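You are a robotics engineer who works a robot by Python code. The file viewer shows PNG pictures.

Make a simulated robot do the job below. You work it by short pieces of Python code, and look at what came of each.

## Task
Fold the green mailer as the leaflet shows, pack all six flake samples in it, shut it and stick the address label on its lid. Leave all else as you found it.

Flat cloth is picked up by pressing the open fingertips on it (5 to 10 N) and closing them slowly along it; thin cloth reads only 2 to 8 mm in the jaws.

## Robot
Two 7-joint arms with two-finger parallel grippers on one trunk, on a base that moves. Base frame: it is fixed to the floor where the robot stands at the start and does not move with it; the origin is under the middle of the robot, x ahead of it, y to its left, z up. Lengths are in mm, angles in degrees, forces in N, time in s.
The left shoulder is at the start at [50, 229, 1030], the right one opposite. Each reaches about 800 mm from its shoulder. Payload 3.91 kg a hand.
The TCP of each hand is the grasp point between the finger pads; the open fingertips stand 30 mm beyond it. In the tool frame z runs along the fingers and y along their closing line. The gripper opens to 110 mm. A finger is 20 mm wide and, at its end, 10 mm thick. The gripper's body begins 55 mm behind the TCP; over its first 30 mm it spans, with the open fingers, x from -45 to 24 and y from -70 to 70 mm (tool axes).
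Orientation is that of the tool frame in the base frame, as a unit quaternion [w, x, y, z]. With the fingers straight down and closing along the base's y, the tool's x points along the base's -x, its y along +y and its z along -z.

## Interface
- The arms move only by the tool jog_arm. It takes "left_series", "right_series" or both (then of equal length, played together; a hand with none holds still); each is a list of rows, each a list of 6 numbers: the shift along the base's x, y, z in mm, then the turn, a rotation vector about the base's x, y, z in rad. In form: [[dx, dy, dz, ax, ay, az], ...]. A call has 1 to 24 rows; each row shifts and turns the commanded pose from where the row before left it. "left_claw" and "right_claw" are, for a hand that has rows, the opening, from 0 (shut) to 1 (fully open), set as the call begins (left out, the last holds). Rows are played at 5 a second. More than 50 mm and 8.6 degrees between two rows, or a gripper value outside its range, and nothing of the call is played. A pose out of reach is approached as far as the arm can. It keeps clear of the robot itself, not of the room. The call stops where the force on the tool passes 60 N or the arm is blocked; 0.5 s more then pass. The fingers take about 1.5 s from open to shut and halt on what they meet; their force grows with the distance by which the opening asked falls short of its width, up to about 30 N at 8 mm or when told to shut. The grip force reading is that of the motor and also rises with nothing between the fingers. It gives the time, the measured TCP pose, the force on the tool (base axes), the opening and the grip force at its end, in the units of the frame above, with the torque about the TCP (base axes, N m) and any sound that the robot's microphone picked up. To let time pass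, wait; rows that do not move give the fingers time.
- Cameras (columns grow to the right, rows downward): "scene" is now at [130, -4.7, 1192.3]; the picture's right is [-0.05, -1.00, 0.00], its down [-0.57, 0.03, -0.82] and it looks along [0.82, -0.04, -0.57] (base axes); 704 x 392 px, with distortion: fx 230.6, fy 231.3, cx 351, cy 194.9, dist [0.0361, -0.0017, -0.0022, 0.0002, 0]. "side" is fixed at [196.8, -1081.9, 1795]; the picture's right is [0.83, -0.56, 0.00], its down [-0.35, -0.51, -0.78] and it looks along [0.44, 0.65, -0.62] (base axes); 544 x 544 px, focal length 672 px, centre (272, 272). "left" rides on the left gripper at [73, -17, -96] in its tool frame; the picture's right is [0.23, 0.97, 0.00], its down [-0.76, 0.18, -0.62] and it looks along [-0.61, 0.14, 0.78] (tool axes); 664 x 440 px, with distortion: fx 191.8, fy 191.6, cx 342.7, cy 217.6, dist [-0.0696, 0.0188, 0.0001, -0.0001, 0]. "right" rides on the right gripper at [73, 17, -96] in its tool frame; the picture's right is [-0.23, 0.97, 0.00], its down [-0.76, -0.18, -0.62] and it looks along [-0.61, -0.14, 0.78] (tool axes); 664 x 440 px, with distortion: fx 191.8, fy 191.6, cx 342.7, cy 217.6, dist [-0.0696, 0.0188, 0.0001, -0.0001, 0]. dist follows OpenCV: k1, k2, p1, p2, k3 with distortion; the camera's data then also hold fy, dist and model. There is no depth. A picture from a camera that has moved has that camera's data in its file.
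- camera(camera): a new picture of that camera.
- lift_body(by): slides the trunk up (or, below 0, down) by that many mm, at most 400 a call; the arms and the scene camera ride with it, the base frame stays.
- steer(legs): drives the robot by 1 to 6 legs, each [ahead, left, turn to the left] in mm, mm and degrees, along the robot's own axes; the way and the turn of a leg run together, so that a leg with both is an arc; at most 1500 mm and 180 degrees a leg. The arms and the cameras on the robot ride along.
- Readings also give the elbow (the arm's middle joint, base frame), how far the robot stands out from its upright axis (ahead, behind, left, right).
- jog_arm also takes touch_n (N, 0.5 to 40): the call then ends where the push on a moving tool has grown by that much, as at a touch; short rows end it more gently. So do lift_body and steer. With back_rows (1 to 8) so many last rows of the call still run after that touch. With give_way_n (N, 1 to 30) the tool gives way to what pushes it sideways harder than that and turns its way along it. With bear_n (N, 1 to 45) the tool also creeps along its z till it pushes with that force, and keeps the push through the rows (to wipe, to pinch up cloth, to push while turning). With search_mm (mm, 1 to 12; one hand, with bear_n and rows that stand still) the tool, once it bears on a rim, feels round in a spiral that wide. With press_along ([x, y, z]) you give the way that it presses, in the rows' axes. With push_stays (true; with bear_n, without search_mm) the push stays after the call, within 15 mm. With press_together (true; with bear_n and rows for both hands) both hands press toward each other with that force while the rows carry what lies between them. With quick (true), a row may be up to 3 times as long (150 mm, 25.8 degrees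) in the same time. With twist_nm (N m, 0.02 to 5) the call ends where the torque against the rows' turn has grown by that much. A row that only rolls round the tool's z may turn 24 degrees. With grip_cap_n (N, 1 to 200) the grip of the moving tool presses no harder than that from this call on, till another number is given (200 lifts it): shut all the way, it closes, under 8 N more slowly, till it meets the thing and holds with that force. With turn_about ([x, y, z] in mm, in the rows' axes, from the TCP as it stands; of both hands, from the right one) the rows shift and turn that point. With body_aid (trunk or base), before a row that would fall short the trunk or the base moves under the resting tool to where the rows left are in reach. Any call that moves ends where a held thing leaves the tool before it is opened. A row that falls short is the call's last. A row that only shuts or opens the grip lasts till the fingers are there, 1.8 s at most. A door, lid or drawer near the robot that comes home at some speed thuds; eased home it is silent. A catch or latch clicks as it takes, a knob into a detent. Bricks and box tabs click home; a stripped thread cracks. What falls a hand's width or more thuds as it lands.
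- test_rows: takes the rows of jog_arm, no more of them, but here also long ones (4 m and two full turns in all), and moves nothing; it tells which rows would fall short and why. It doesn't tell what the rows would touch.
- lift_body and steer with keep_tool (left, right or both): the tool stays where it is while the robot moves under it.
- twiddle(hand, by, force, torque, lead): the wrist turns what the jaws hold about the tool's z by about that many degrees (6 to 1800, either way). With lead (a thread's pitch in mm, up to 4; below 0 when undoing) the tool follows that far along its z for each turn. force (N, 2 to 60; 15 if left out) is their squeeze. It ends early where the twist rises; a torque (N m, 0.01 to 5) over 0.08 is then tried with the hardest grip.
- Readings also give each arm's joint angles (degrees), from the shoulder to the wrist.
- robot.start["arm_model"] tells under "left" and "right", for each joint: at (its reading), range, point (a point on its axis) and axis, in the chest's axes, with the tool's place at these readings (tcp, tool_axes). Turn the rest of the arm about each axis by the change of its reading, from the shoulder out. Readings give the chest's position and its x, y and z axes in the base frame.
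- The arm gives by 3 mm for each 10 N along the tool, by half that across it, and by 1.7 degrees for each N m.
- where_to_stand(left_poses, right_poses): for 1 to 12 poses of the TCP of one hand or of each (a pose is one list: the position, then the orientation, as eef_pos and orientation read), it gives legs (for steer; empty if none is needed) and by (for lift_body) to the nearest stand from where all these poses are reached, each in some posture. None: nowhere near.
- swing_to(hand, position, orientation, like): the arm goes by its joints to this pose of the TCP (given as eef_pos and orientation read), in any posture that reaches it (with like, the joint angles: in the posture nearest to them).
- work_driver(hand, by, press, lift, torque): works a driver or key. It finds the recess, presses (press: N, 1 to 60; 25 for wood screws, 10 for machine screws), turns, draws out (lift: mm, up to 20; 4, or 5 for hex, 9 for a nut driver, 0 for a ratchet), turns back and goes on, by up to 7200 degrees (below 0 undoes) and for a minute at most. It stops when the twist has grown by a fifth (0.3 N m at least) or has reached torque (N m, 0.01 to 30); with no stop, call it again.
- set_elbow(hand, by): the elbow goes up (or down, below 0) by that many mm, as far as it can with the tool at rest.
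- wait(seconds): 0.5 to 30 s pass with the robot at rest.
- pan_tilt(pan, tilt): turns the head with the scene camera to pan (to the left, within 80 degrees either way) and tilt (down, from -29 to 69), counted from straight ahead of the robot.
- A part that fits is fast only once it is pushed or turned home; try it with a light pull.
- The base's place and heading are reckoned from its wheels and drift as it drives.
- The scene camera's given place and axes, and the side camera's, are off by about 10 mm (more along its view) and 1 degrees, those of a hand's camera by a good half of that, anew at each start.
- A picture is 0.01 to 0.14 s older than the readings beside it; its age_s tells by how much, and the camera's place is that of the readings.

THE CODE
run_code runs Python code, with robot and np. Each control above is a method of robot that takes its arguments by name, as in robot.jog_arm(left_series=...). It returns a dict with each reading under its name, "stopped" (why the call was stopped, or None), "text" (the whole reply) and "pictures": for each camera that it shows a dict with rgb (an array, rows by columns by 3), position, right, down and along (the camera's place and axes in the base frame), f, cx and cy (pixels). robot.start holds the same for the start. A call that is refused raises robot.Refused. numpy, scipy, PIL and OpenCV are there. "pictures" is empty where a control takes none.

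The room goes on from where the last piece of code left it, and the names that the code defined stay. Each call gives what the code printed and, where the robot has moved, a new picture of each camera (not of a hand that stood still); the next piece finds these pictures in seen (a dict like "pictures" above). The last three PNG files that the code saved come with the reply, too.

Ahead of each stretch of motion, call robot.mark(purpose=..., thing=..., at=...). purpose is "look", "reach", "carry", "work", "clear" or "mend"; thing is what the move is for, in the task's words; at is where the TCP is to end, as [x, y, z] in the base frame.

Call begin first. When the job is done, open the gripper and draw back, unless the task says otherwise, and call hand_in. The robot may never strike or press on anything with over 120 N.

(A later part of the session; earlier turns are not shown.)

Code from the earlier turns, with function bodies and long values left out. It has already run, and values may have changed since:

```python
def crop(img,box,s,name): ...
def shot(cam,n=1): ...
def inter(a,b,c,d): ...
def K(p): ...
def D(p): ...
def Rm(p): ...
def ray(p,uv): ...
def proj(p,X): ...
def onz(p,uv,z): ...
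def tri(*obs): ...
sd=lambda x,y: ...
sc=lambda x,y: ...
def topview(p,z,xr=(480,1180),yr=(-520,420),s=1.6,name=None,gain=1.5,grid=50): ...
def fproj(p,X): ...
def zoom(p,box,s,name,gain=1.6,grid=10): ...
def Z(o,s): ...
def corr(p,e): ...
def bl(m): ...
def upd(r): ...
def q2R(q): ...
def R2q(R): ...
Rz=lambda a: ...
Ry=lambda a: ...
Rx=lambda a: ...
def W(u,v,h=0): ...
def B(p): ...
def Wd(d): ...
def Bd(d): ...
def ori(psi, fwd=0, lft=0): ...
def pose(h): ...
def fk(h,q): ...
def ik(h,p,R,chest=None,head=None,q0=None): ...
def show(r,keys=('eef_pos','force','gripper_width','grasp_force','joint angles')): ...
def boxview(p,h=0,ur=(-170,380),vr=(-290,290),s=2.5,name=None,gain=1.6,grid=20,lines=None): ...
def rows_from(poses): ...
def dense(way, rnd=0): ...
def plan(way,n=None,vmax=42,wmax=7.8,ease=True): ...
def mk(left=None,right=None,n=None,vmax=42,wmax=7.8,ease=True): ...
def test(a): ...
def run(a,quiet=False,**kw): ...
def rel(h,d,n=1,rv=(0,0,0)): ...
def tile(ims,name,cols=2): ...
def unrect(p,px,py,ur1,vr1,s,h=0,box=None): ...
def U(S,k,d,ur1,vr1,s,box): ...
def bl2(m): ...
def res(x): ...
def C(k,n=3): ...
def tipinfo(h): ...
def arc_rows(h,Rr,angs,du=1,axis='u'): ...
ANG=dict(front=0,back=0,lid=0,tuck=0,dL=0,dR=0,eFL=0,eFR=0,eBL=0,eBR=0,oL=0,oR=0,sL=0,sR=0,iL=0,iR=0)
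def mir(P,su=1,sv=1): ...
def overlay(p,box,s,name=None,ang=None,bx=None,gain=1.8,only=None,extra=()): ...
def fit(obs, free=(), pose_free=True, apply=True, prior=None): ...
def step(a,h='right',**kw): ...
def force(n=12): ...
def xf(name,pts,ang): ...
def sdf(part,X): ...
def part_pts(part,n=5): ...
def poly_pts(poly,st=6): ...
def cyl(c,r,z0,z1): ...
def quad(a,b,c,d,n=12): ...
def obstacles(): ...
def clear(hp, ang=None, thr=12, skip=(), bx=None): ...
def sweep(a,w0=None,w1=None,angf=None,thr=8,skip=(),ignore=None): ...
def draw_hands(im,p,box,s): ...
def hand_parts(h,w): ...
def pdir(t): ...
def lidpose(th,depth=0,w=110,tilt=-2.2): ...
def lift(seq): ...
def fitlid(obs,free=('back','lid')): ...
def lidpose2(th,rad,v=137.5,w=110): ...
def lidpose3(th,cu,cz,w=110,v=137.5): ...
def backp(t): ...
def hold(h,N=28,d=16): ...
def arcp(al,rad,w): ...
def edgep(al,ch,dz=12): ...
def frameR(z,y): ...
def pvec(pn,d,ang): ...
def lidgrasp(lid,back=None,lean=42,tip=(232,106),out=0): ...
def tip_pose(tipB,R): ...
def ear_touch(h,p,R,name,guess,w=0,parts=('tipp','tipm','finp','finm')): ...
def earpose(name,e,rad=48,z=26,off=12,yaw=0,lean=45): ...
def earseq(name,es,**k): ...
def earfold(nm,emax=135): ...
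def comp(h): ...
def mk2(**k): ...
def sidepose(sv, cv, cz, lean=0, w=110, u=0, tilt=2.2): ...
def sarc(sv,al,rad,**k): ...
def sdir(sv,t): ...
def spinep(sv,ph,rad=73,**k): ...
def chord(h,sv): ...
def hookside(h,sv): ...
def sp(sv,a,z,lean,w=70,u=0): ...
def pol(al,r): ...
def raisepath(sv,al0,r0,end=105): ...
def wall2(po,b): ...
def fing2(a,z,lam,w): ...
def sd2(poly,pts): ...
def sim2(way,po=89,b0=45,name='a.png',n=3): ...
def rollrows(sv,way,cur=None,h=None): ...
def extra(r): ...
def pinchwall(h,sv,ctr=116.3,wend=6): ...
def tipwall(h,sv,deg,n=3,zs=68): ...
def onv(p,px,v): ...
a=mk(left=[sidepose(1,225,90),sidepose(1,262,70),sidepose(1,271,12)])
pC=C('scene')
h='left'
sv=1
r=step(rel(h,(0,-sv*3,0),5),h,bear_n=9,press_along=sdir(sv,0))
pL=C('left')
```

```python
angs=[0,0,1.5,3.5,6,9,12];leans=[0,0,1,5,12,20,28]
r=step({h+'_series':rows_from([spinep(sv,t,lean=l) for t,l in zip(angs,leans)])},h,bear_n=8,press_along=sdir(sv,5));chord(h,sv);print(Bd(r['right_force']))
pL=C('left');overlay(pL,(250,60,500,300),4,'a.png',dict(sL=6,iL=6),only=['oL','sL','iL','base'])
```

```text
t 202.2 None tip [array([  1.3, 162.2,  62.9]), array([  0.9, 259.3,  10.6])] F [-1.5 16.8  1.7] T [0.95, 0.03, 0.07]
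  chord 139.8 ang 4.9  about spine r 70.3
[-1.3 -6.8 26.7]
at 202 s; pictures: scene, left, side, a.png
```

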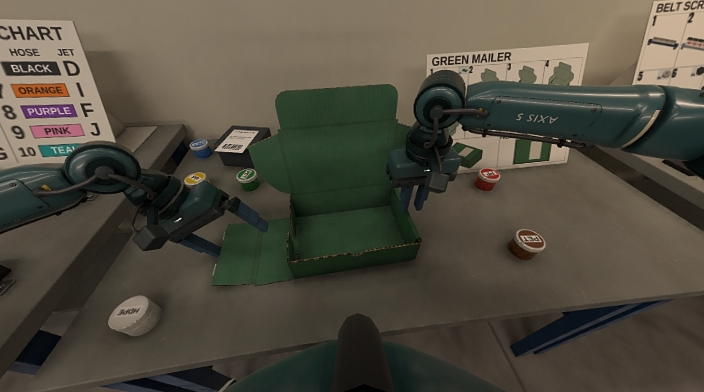

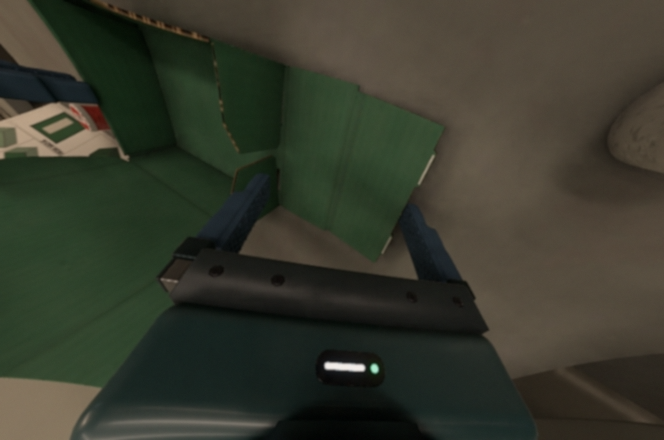

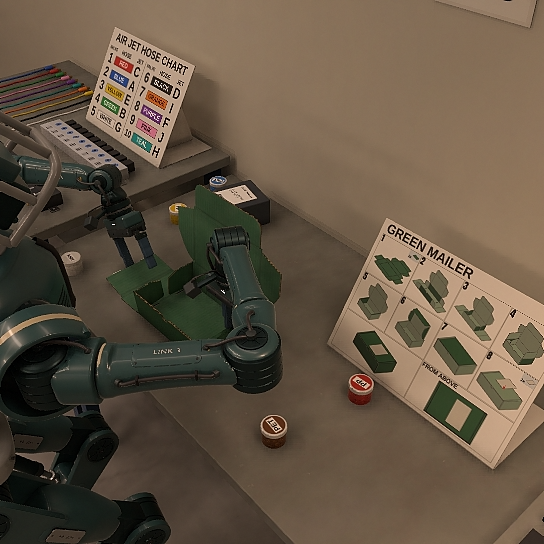

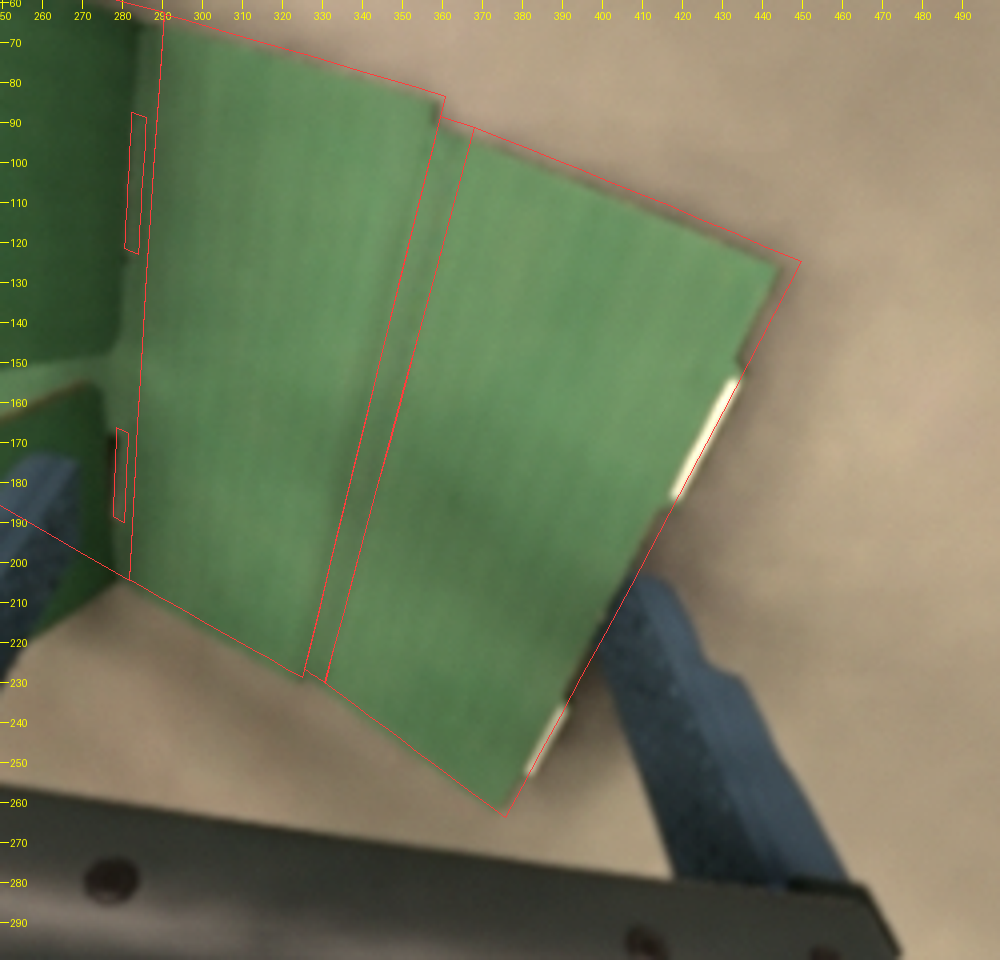

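```python
way=[(259.3,10.6,28.4),(259.3,14,36),(257.5,18,44),(252,21,50),(243,24,52),(233,27,52)]
r=step({h+'_series':rows_from([sp(1,*q,110) for q in way])},h,touch_n=10);chord(h,sv);print(Bd(r['right_force']))
pL=C('left');pC=C('scene');an=dict(oL=8,sL=10,iL=10)
tile([overlay(pL,(200,20,500,300),3,None,an,only=['oL','sL','iL','base']),overlay(pC,(195,170,440,300),4,None,an,only=['oL','sL','iL','front','back','eFL','eBL'])],'a.png')
```

```text
t 204.2 stopped in row 5 (left hand): the force on the tool changed by as much as was asked; the commanded pose now lies on the row's line, as far along as the tool got tip [array([  2.3, 181.7, 106.5]), array([  2.1, 252.8,  23. ])] F [ 0.4  0.6 -0.3] T [-0.02, 0.02, -0.03]
  chord 135.0 ang 10.3  about spine r 67.3
[-2.4 -7.9 29.4]
at 204 s; pictures: scene, left, side, a.png
```

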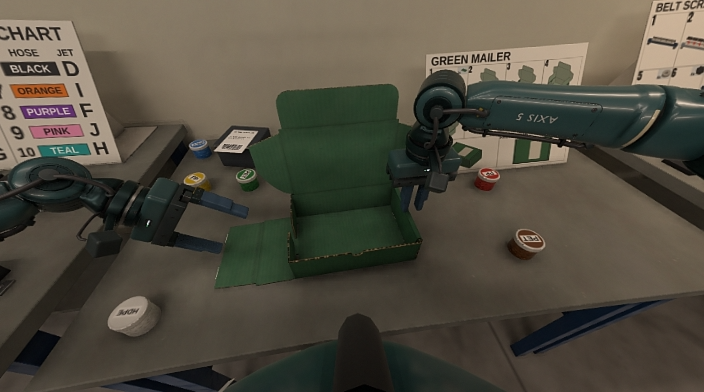

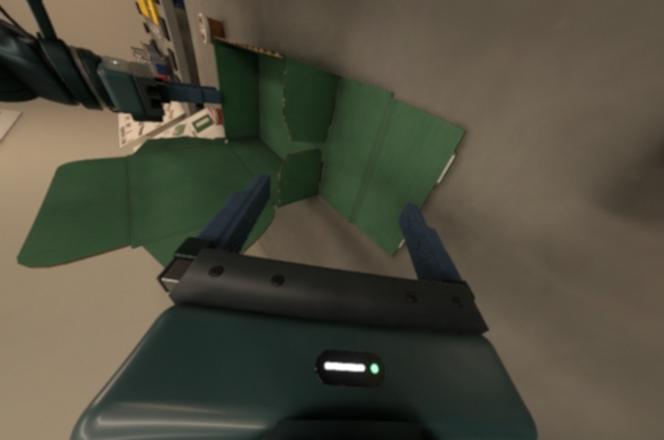

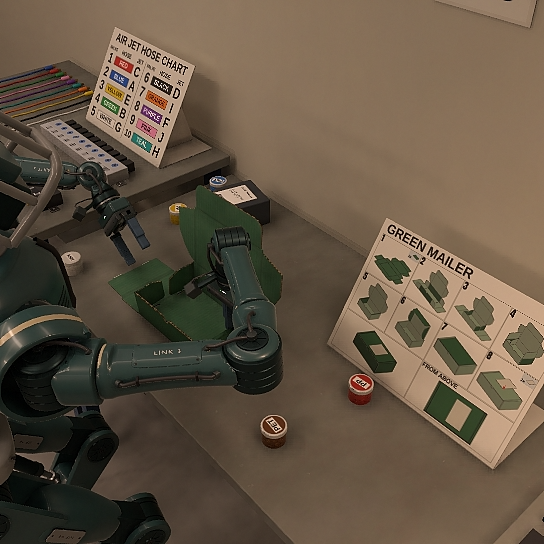

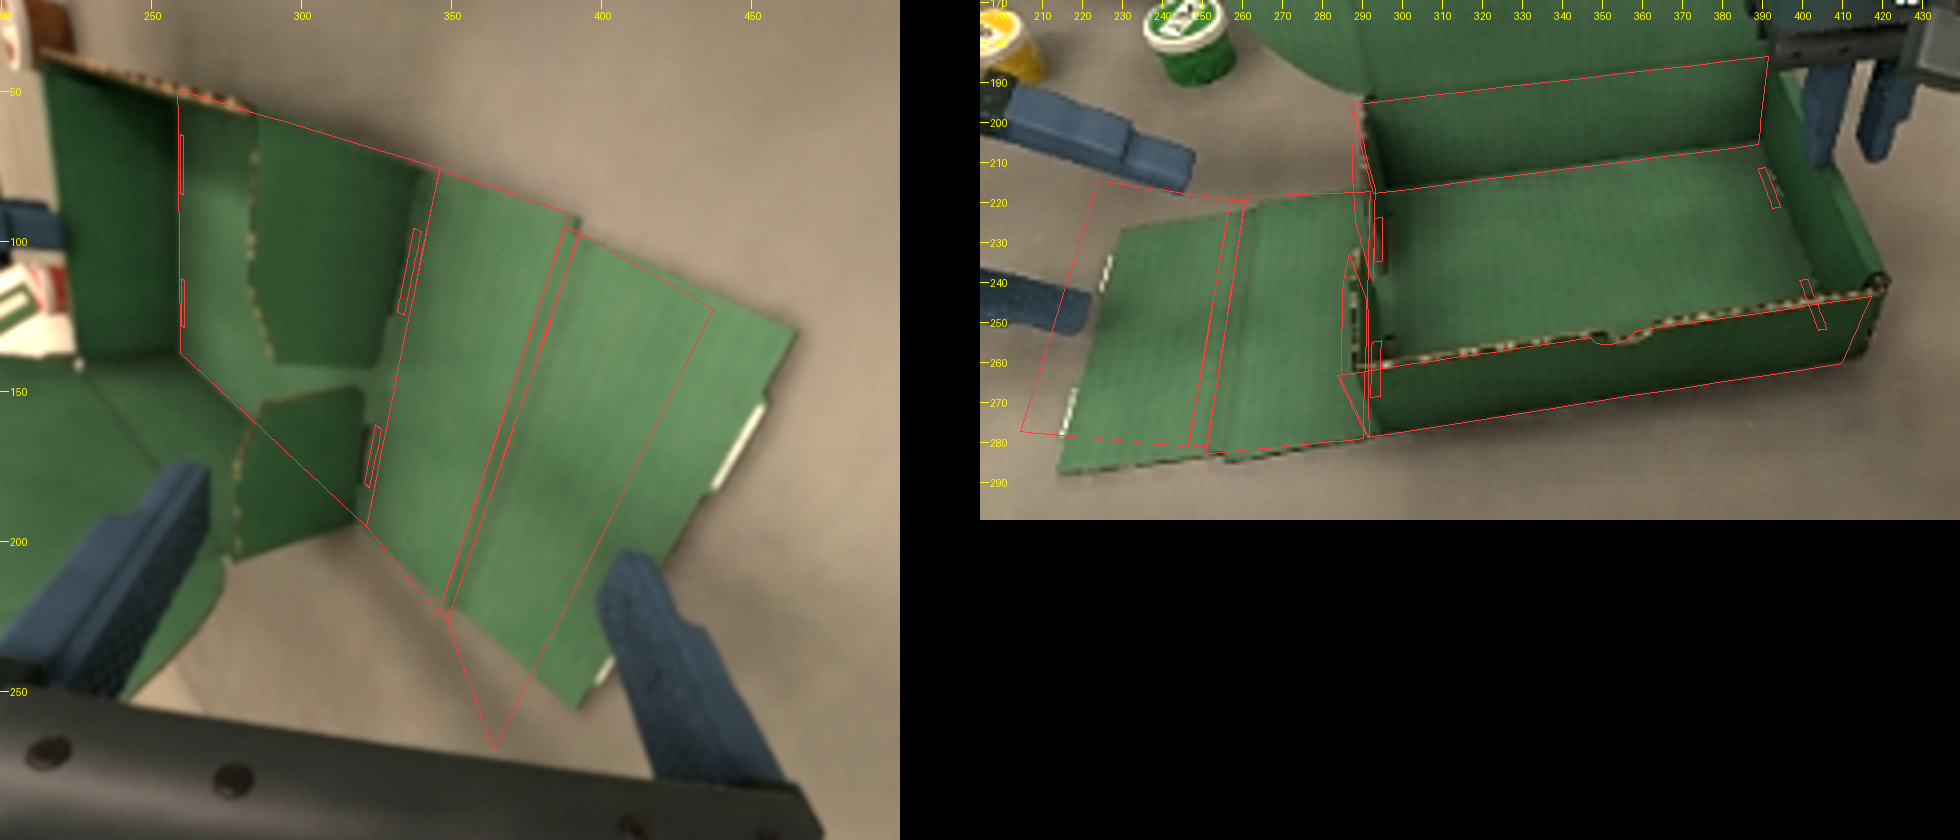

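```python
pL=C('left');pC=C('scene');pR=C('right')
obs=[(pL,'iL',(-71,264),(465.5,130)),(pL,'iL',(71,264),(391.5,256)),(pL,'oL',(-77,189.5),(393,92)),(pC,'iL',(-71,264),(214,288)),(pC,'iL',(71,264),(230,227)),(pC,'oL',(-77,189.5),(255.5,285))]
fit(obs,('iL',))
tile([overlay(pR,(260,20,430,260),4,None,only=['oR','sR','iR','front','base'],gain=2.3),overlay(pC,(195,170,440,300),4,None,only=['oL','sL','iL','front','back','eFL','eBL','oR','sR','iR'])],'a.png')
print(tipinfo('right'),tipinfo('left'))
```

```text
shift [ 0.3 -5.8] dyaw -0.20 {'iL': -0.0} res [ 0.8 -0.2 -0.5 -0.2 -1.5  0.2 -0.8  0.1  0.2 -0.1 -0.4 -0.6]
[array([   3.8, -136.8,   68.5]), array([   3.8, -118.4,   68.5])] [array([  1.4, 187.5, 106.5]), array([  0.9, 258.6,  23. ])]
at 204 s; pictures: a.png
```

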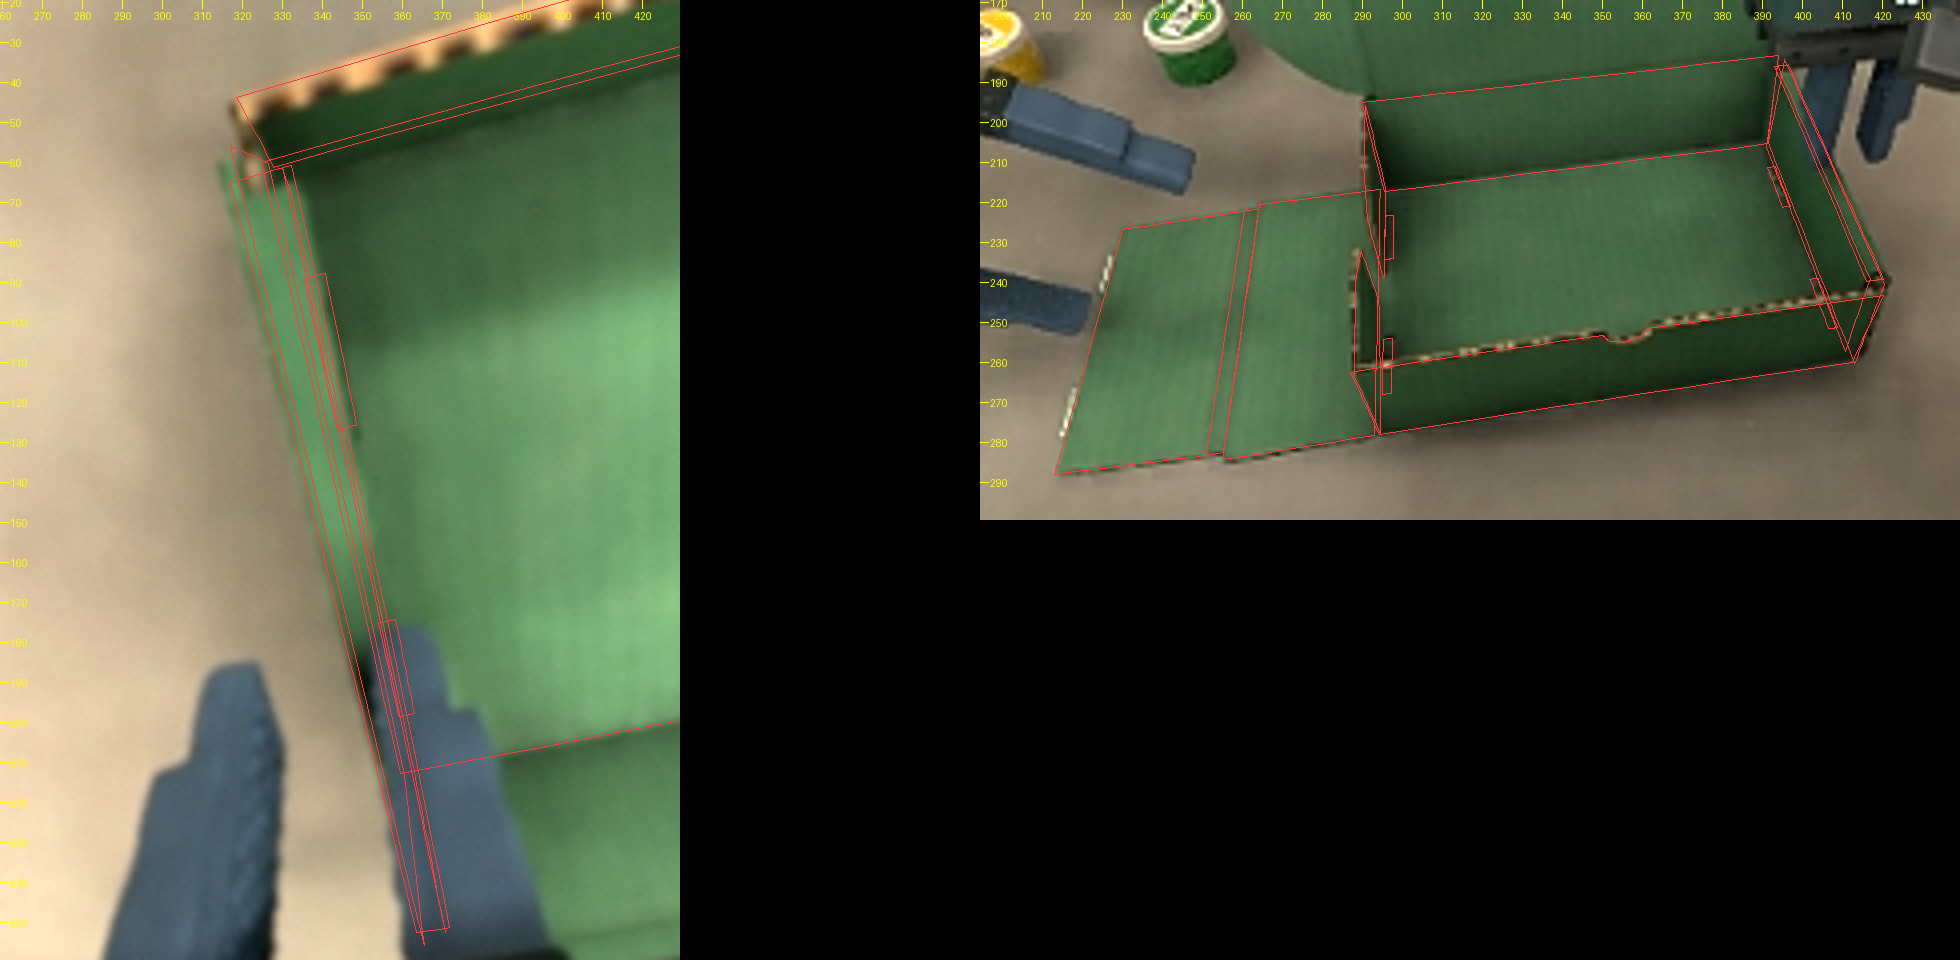

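```python
robot.mark(purpose='mend',thing='left side wall of the mailer',at=list(map(float,sidepose(1,270,-2)[0])))
a=mk(left=[sidepose(1,270,16,20),sidepose(1,271,7)]);sweep(a,thr=6)
r=step(a,h)
r=step(rel(h,(0,0,-13),4),h,touch_n=5)
r=step(rel(h,(0,0,0),3),h,bear_n=2.5)
r=step(rel(h,(0,-sv*3,0),5),h,bear_n=9,press_along=sdir(sv,0));print(Bd(r['right_force']))
r=step({h+'_series':rows_from([spinep(sv,t) for t in [0,1.5,4,8,12,17,22]])},h,bear_n=8,press_along=sdir(sv,9));chord(h,sv);print(Bd(r['right_force']))
```

```text
clearance: [(0.0, 'r', 'tipp', 'iR', 'row0'), (0.0, 'r', 'tipp', 'sR', 'row0'), (2.8, 'r', 'tipp', 'oR', 'row0')]
t 206.7 None tip [array([  2.1, 160.8,  11.9]), array([  1.5, 270.3,   6.8])] F [-0.3  0.3  0.1] T [-0.01, 0.01, -0.01]
t 208.3 stopped in row 4 (left hand): the force on the tool changed by as much as was asked; the commanded pose now lies on the row's line, as far along as the tool got tip [array([  0.6, 159.5,   1.5]), array([  0.2, 269. ,  -3.1])] F [ 0.5 -0.1  0.5] T [0.03, -0.0, -0.03]
t 209.1 None tip [array([  0.7, 159.5,   1.2]), array([  0.1, 269. ,  -3. ])] F [-0.3  0.6  2.9] T [0.18, 0.01, -0.02]
t 210.4 None tip [array([  0.8, 154.9,   0.8]), array([ -0.3, 264.8,  -2.5])] F [-1.5  7.1  3.5] T [0.45, 0.04, 0.07]
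[-1.9 -9.2 29.9]
t 212.0 None tip [array([ -0.1, 149. ,  28. ]), array([ -1.2, 258.9,  24.7])] F [1.5 7.2 1.6] T [0.28, 0.01, -0.04]
  chord 141.3 ang 10.5  about spine r 73.6
[-2.1 -9.  29.4]
at 212 s; pictures: scene, left, side
```

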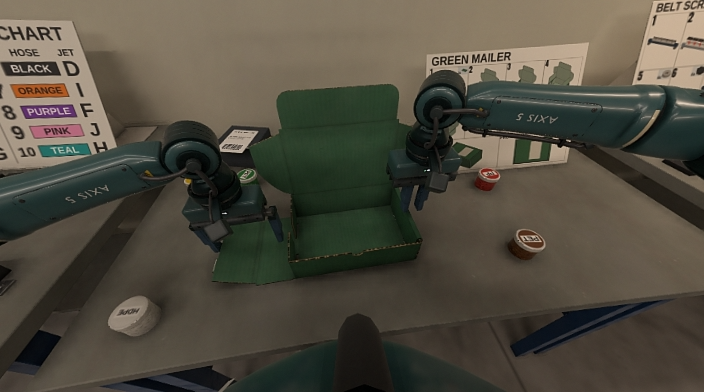

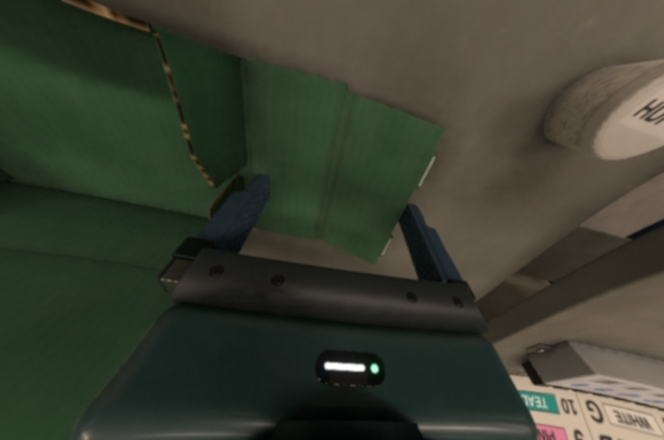

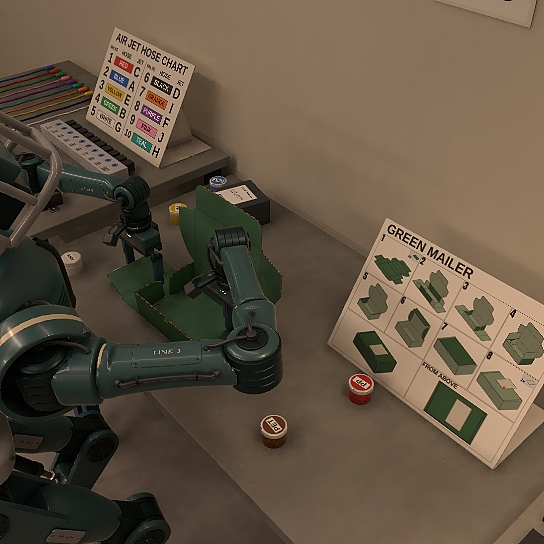

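```python
robot.mark(purpose='work',thing='left side wall of the mailer',at=list(map(float,spinep(1,59,lean=9)[0])))
angs=np.linspace(22,59,8);leans=np.linspace(0,9,8)
r=step({h+'_series':rows_from([spinep(sv,t,lean=l) for t,l in zip(angs,leans)])},h,bear_n=6,press_along=sdir(sv,40));chord(h,sv);print(Bd(r['right_force']))
```

```text
t 213.8 None tip [array([ -0. , 116.3,  76.8]), array([ -0.5, 224. ,  55.5])] F [-0.5  2.3  0.5] T [0.14, -0.01, 0.0]
  chord 118.5 ang 28.6  about spine r 66.2
[-1.7 -8.5 29.6]
at 214 s; pictures: scene, left, side
```

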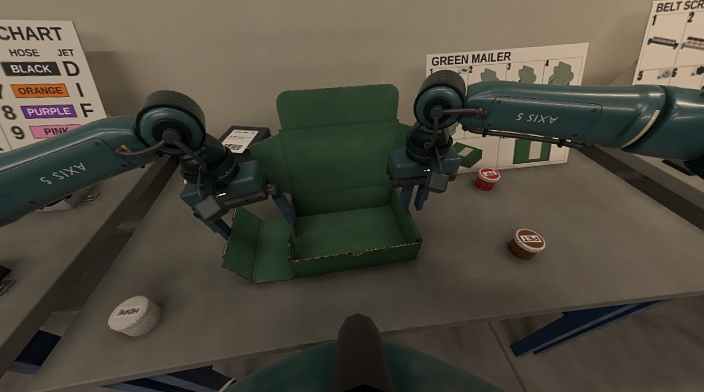

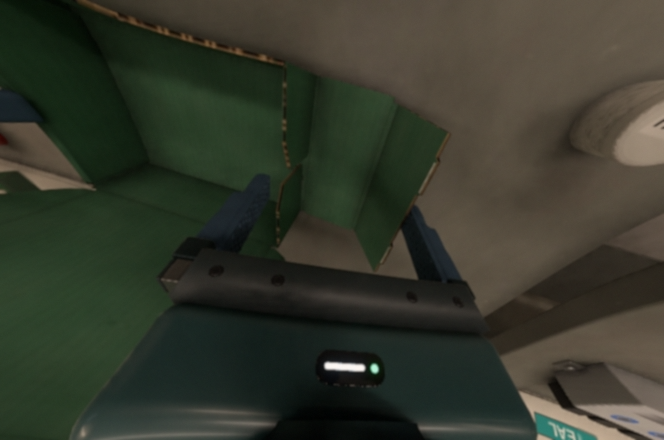

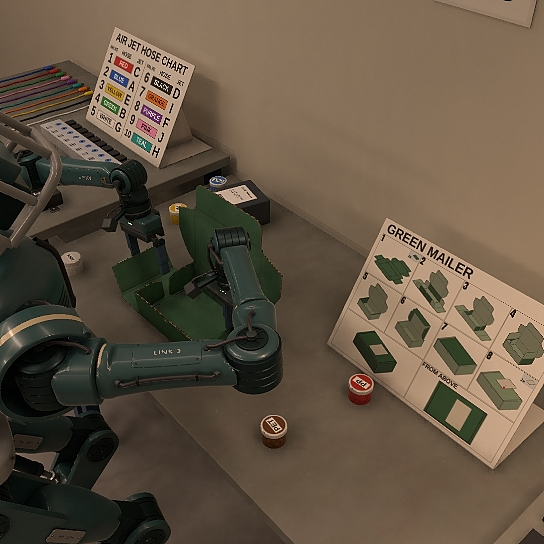

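```python
pL=C('left',5);pC=C('scene',5)
an=dict(oL=2,sL=31,iL=31)
tile([overlay(pL,(330,80,470,290),4.5,None,an,only=['oL','sL','iL'],gain=2.3),overlay(pC,(205,190,300,295),9,None,an,only=['oL','sL','iL'],gain=2.3)],'a.png')
tile([zoom(pL,(380,170,450,260),10,None,2.8),zoom(pC,(205,190,300,295),9,None,2.3)],'b.png')
```

```text
at 214 s; pictures: a.png, b.png
```

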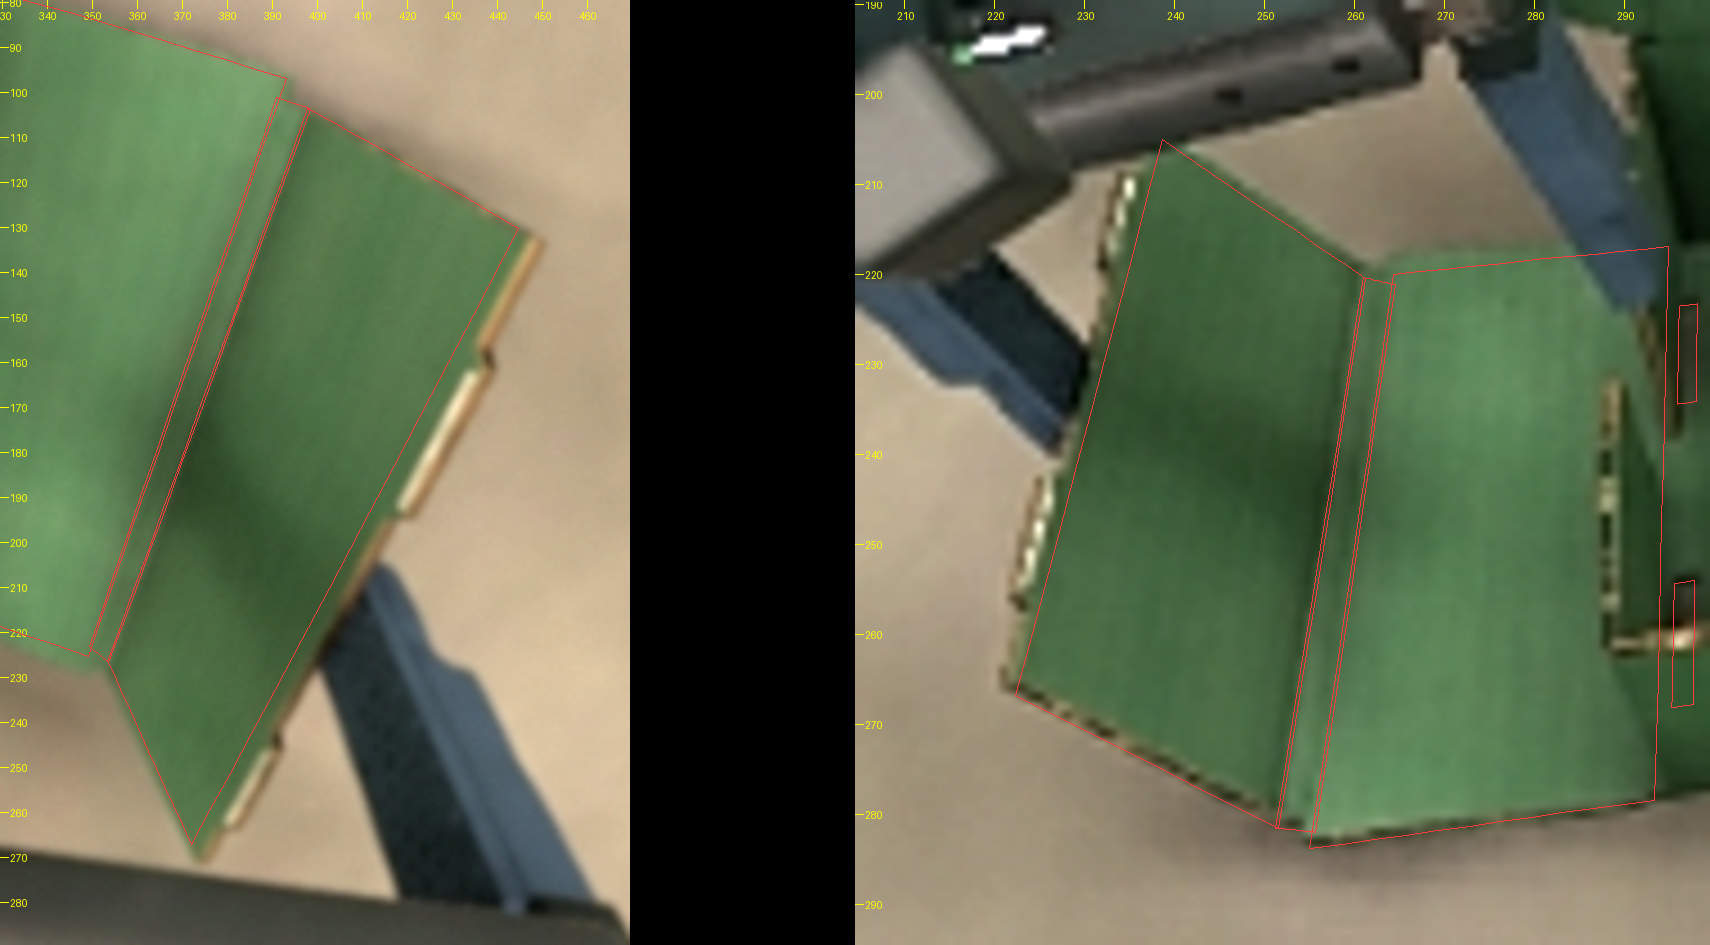

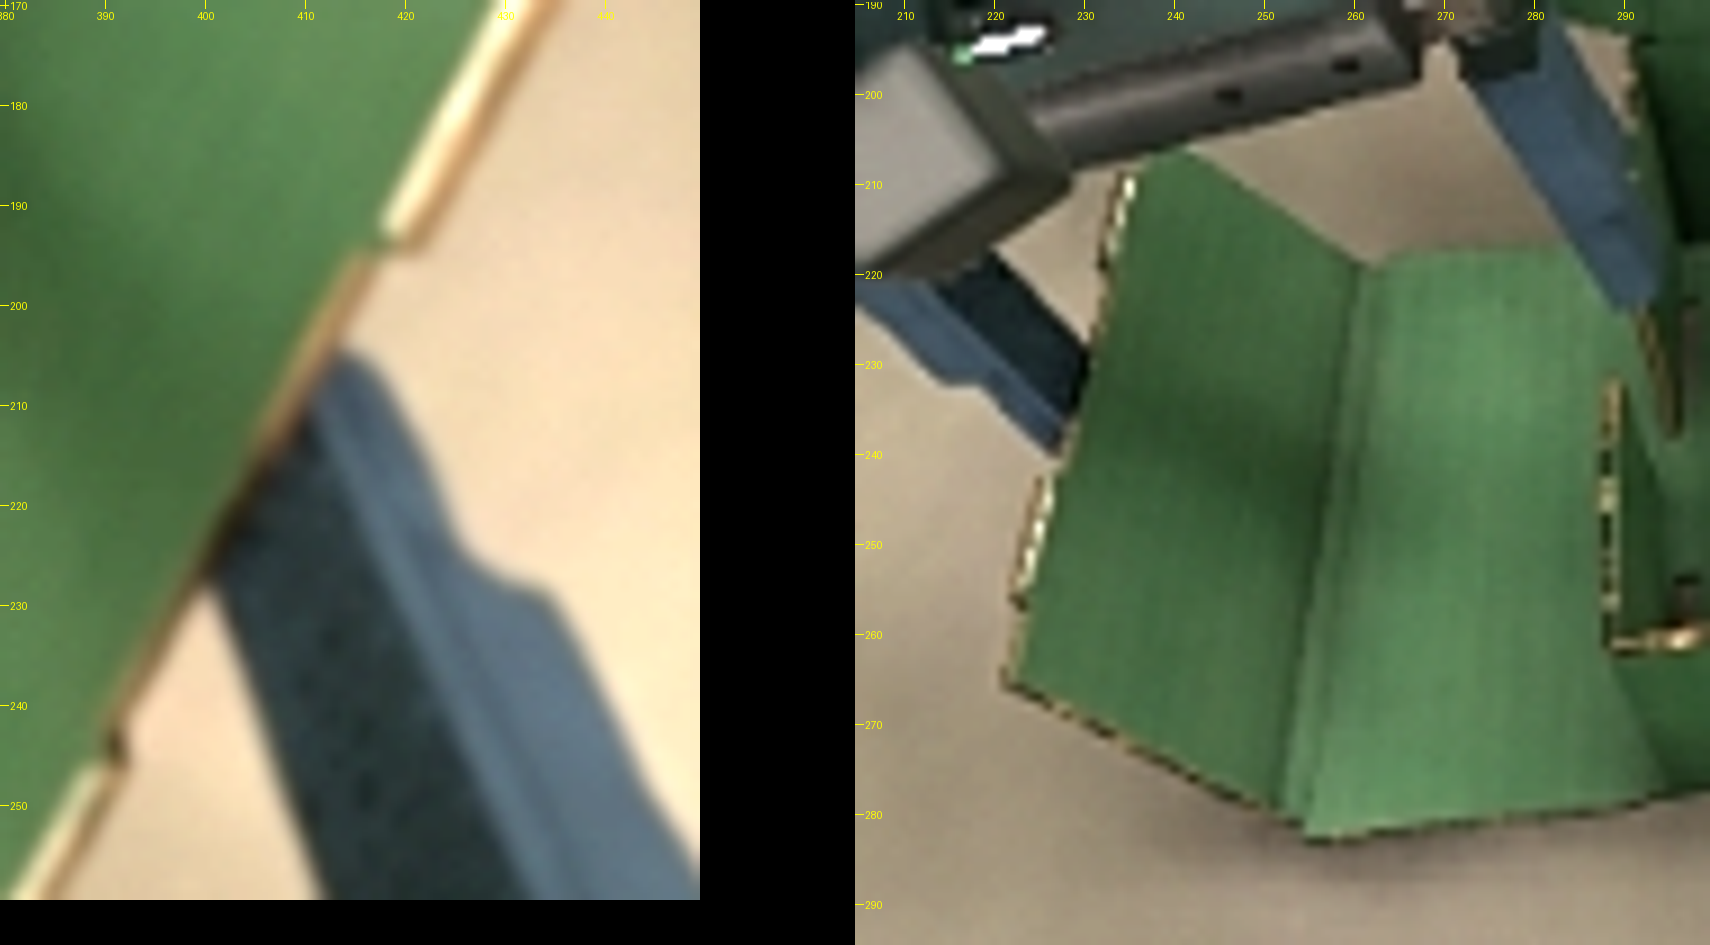

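```python
robot.mark(purpose='work',thing='left side wall of the mailer',at=list(map(float,sp(1,*pol(106,108),45,44)[0])))
als=np.linspace(28.6,45,6);rs=np.linspace(118.5,112,6);ls=np.linspace(11.2,45,6)
a={h+'_series':rows_from([sp(1,*pol(al,r_),l,110) for al,r_,l in zip(als,rs,ls)])}
r=step(a,h);chord(h,sv)
pL=C('left');overlay(pL,(250,60,500,300),3.5,'a.png',dict(oL=20,sL=28,iL=28),only=['oL','sL','iL'],gain=2.2)
```

```text
t 215.2 None tip [array([  0.3, 122.4, 157. ]), array([ -0.3, 199.9,  79.1])] F [-1.1  3.3  1.2] T [0.11, 0.07, 0.05]
  chord 113.2 ang 45.2  about spine r 80.9
at 215 s; pictures: scene, left, side, a.png
```

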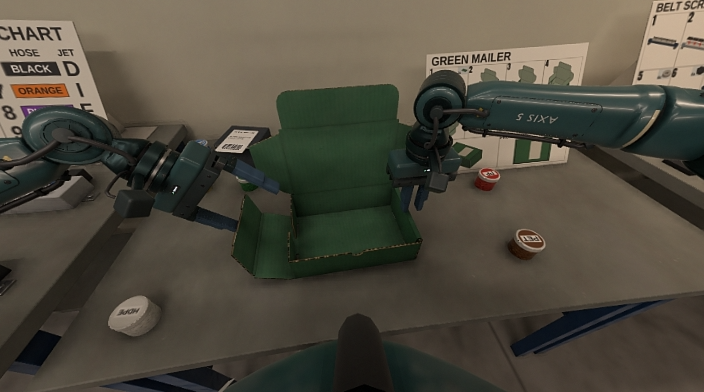

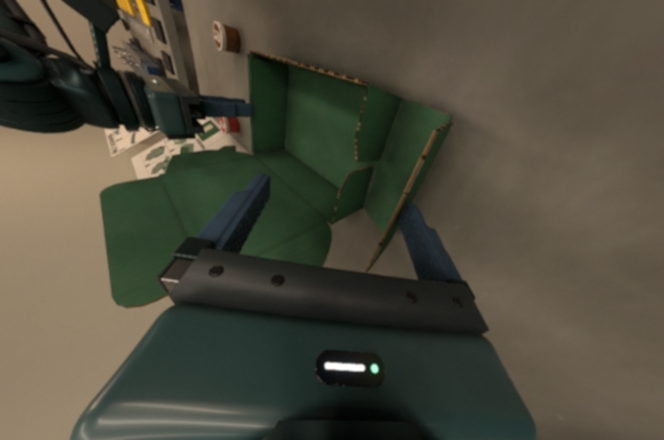

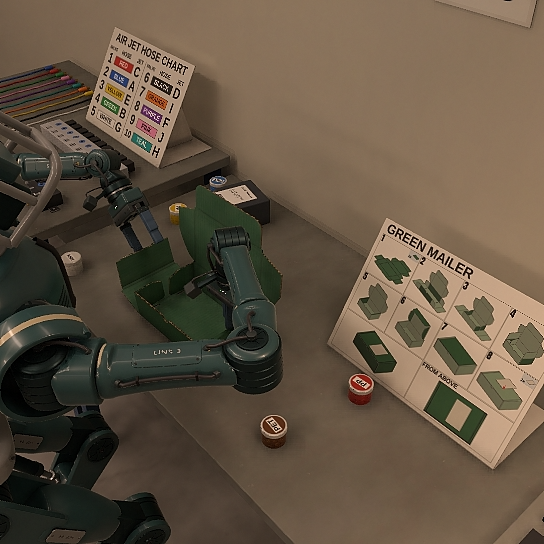

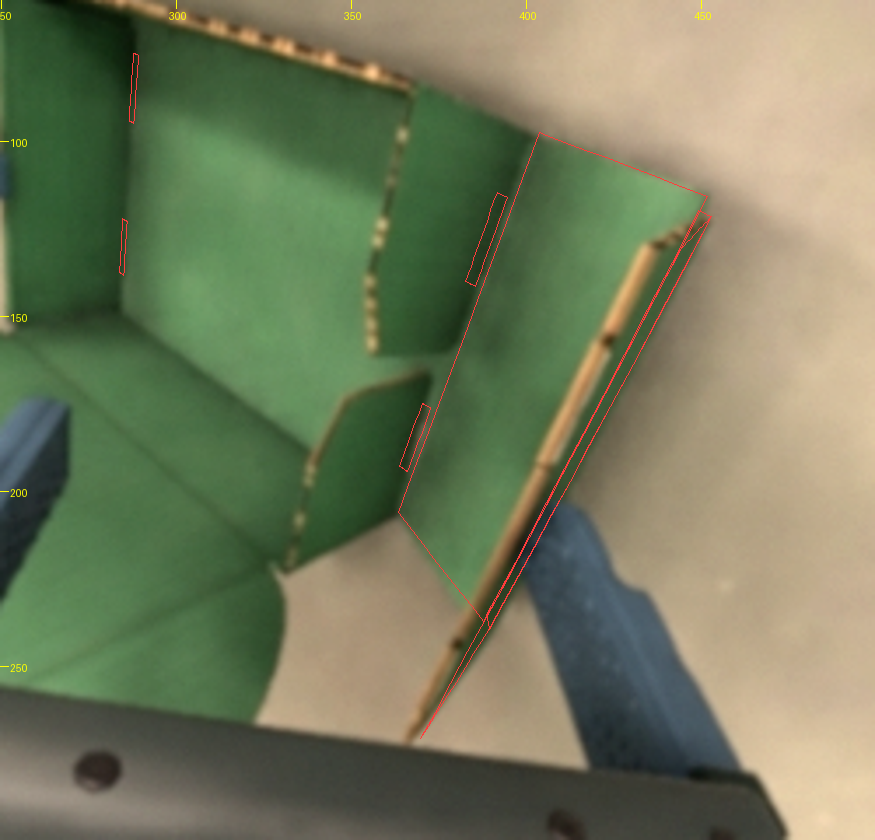

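```python
als=np.linspace(45,112,11);rs=np.linspace(112,106,11);ws=np.maximum(44,110-14*np.arange(11))
a={h+'_series':rows_from([sp(1,*pol(al,r_),45,w) for al,r_,w in zip(als,rs,ws)])};test(a);sweep(a,w1={'left':44},skip=('oL','sL','iL','oR','sR','iR'),thr=15)
r=step(a,h,left_claw=44/110);chord(h,sv);print(Bd(r['right_force']))
pL=C('left');pC=C('scene');an=dict(oL=88,sL=30,iL=30)
tile([overlay(pL,(200,20,560,320),2.7,None,an,only=['oL','sL','iL','base']),overlay(pC,(250,160,370,290),6,None,an,only=['oL','sL','iL','front'])],'a.png')
```

```text
10 rows: every row is in reach
clearance: [(11.2, 'r', 'tipp', 'eBR', 'row0'), (13.7, 'r', 'tipp', 'eFR', 'row0')]
t 217.8 None tip [array([ -0.8,  49.2, 130.8]), array([-1.2, 80. , 99.9])] F [0.  0.1 3.4] T [-0.03, -0.02, -0.02]
  chord 108.7 ang 111.6  about spine r 149.4
[-2.2 -8.9 28.7]
at 218 s; pictures: scene, left, side, a.png
```

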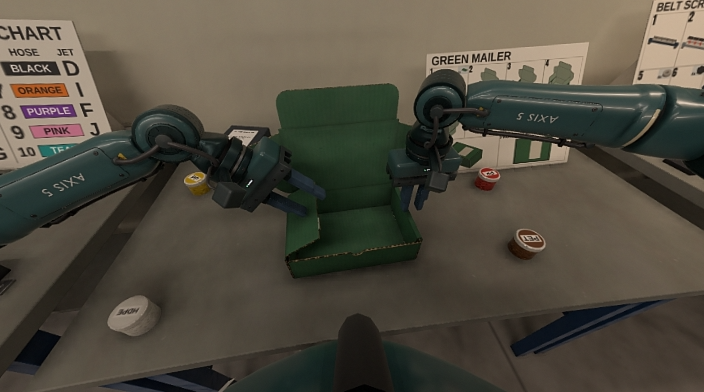

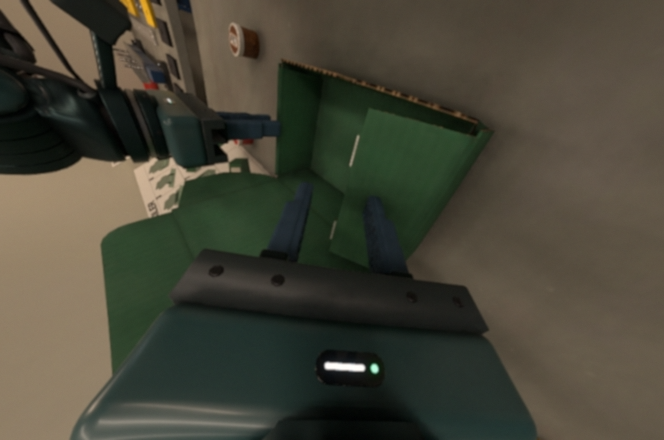

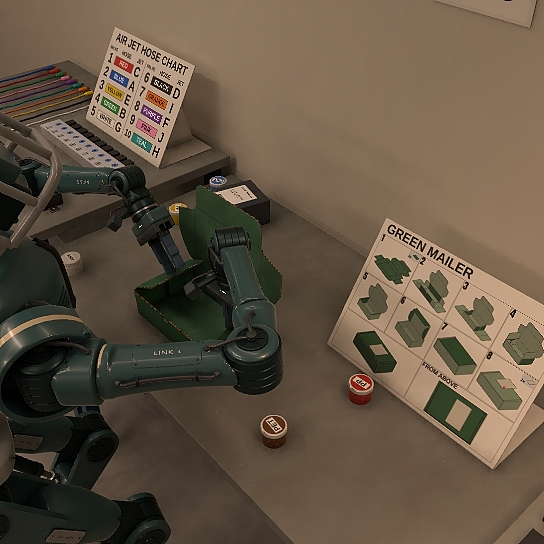

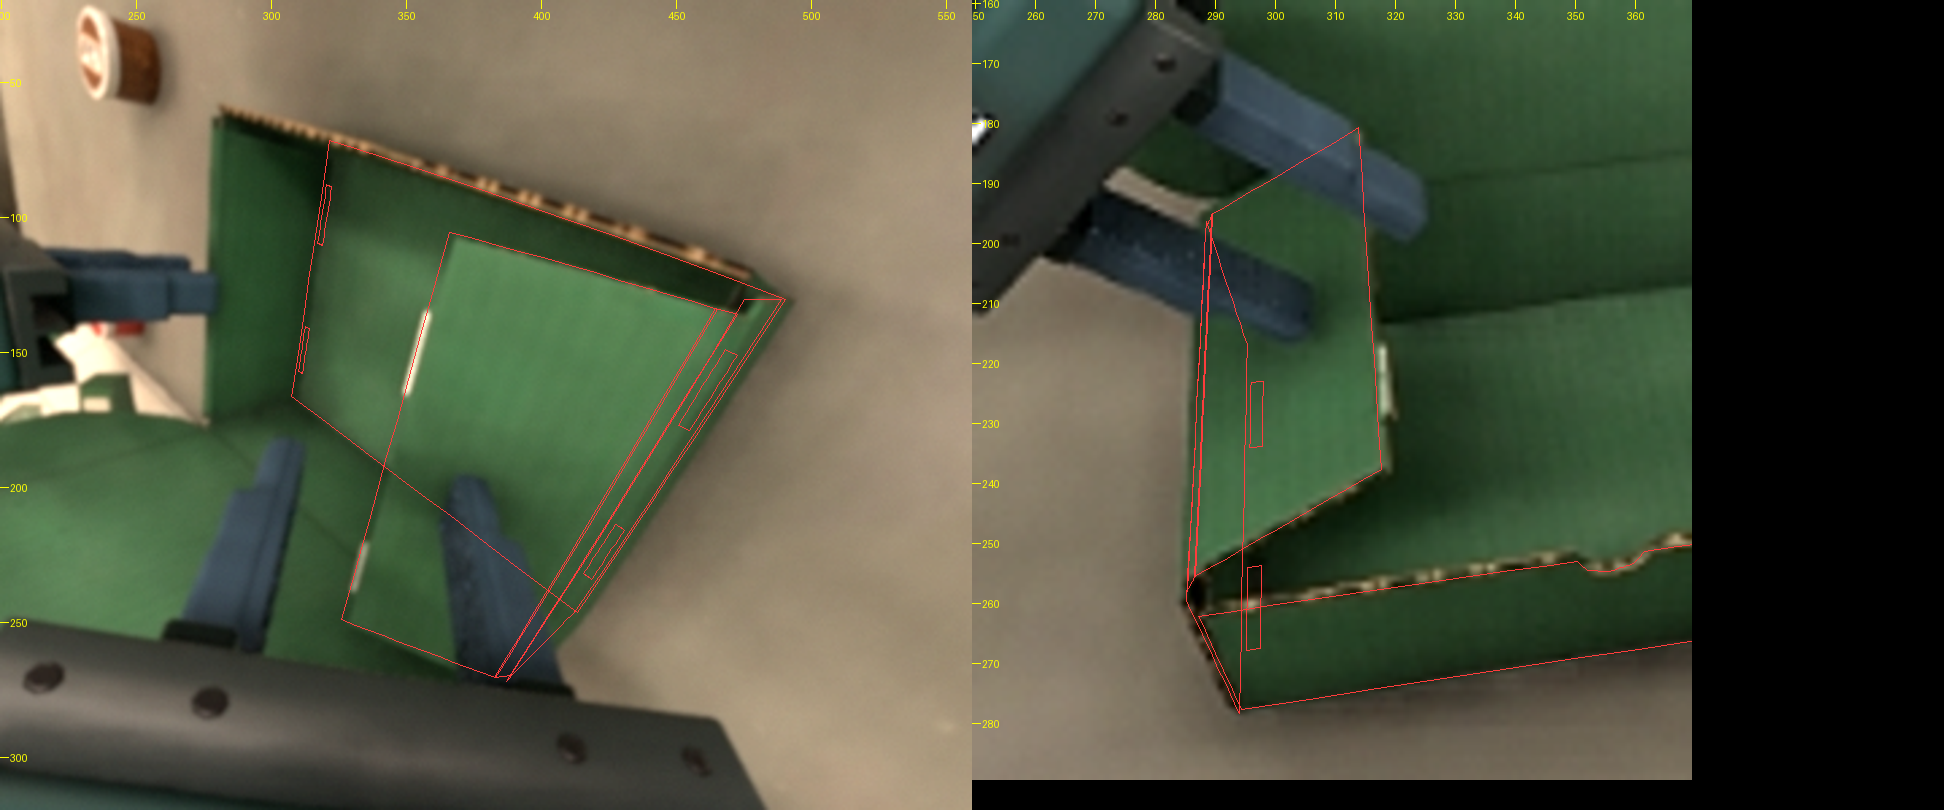

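```python
robot.mark(purpose='reach',thing='left inner side wall of the mailer',at=list(map(float,sp(1,215,55,48,44)[0])))
R2=[(88,105,46,44),(108,111,47,44),(137,113,48,44),(168,114,48,44),(200,118,48,44),(226,109,48,44),(233,82,48,44),(224,63,48,44),(214,55,48,44)]
a={h+'_series':rollrows(1,R2,h=h)};test(a)
r=step(a,h)
pL=C('left');pC=C('scene');an=dict(oL=55,sL=8,iL=8)
tile([overlay(pL,(150,20,510,320),2.7,None,an,only=['oL','sL','iL']),overlay(pC,(220,160,340,290),6,None,an,only=['oL','sL','iL','front'])],'a.png')
```

```text
9 rows: every row is in reach
t 220.0 None tip [array([  0. , 184.2,  86. ]), array([  0.2, 213.6,  53.2])] F [-0.8 -0.8 -0.6] T [-0.01, -0.01, 0.01]
at 220 s; pictures: scene, left, side, a.png
```

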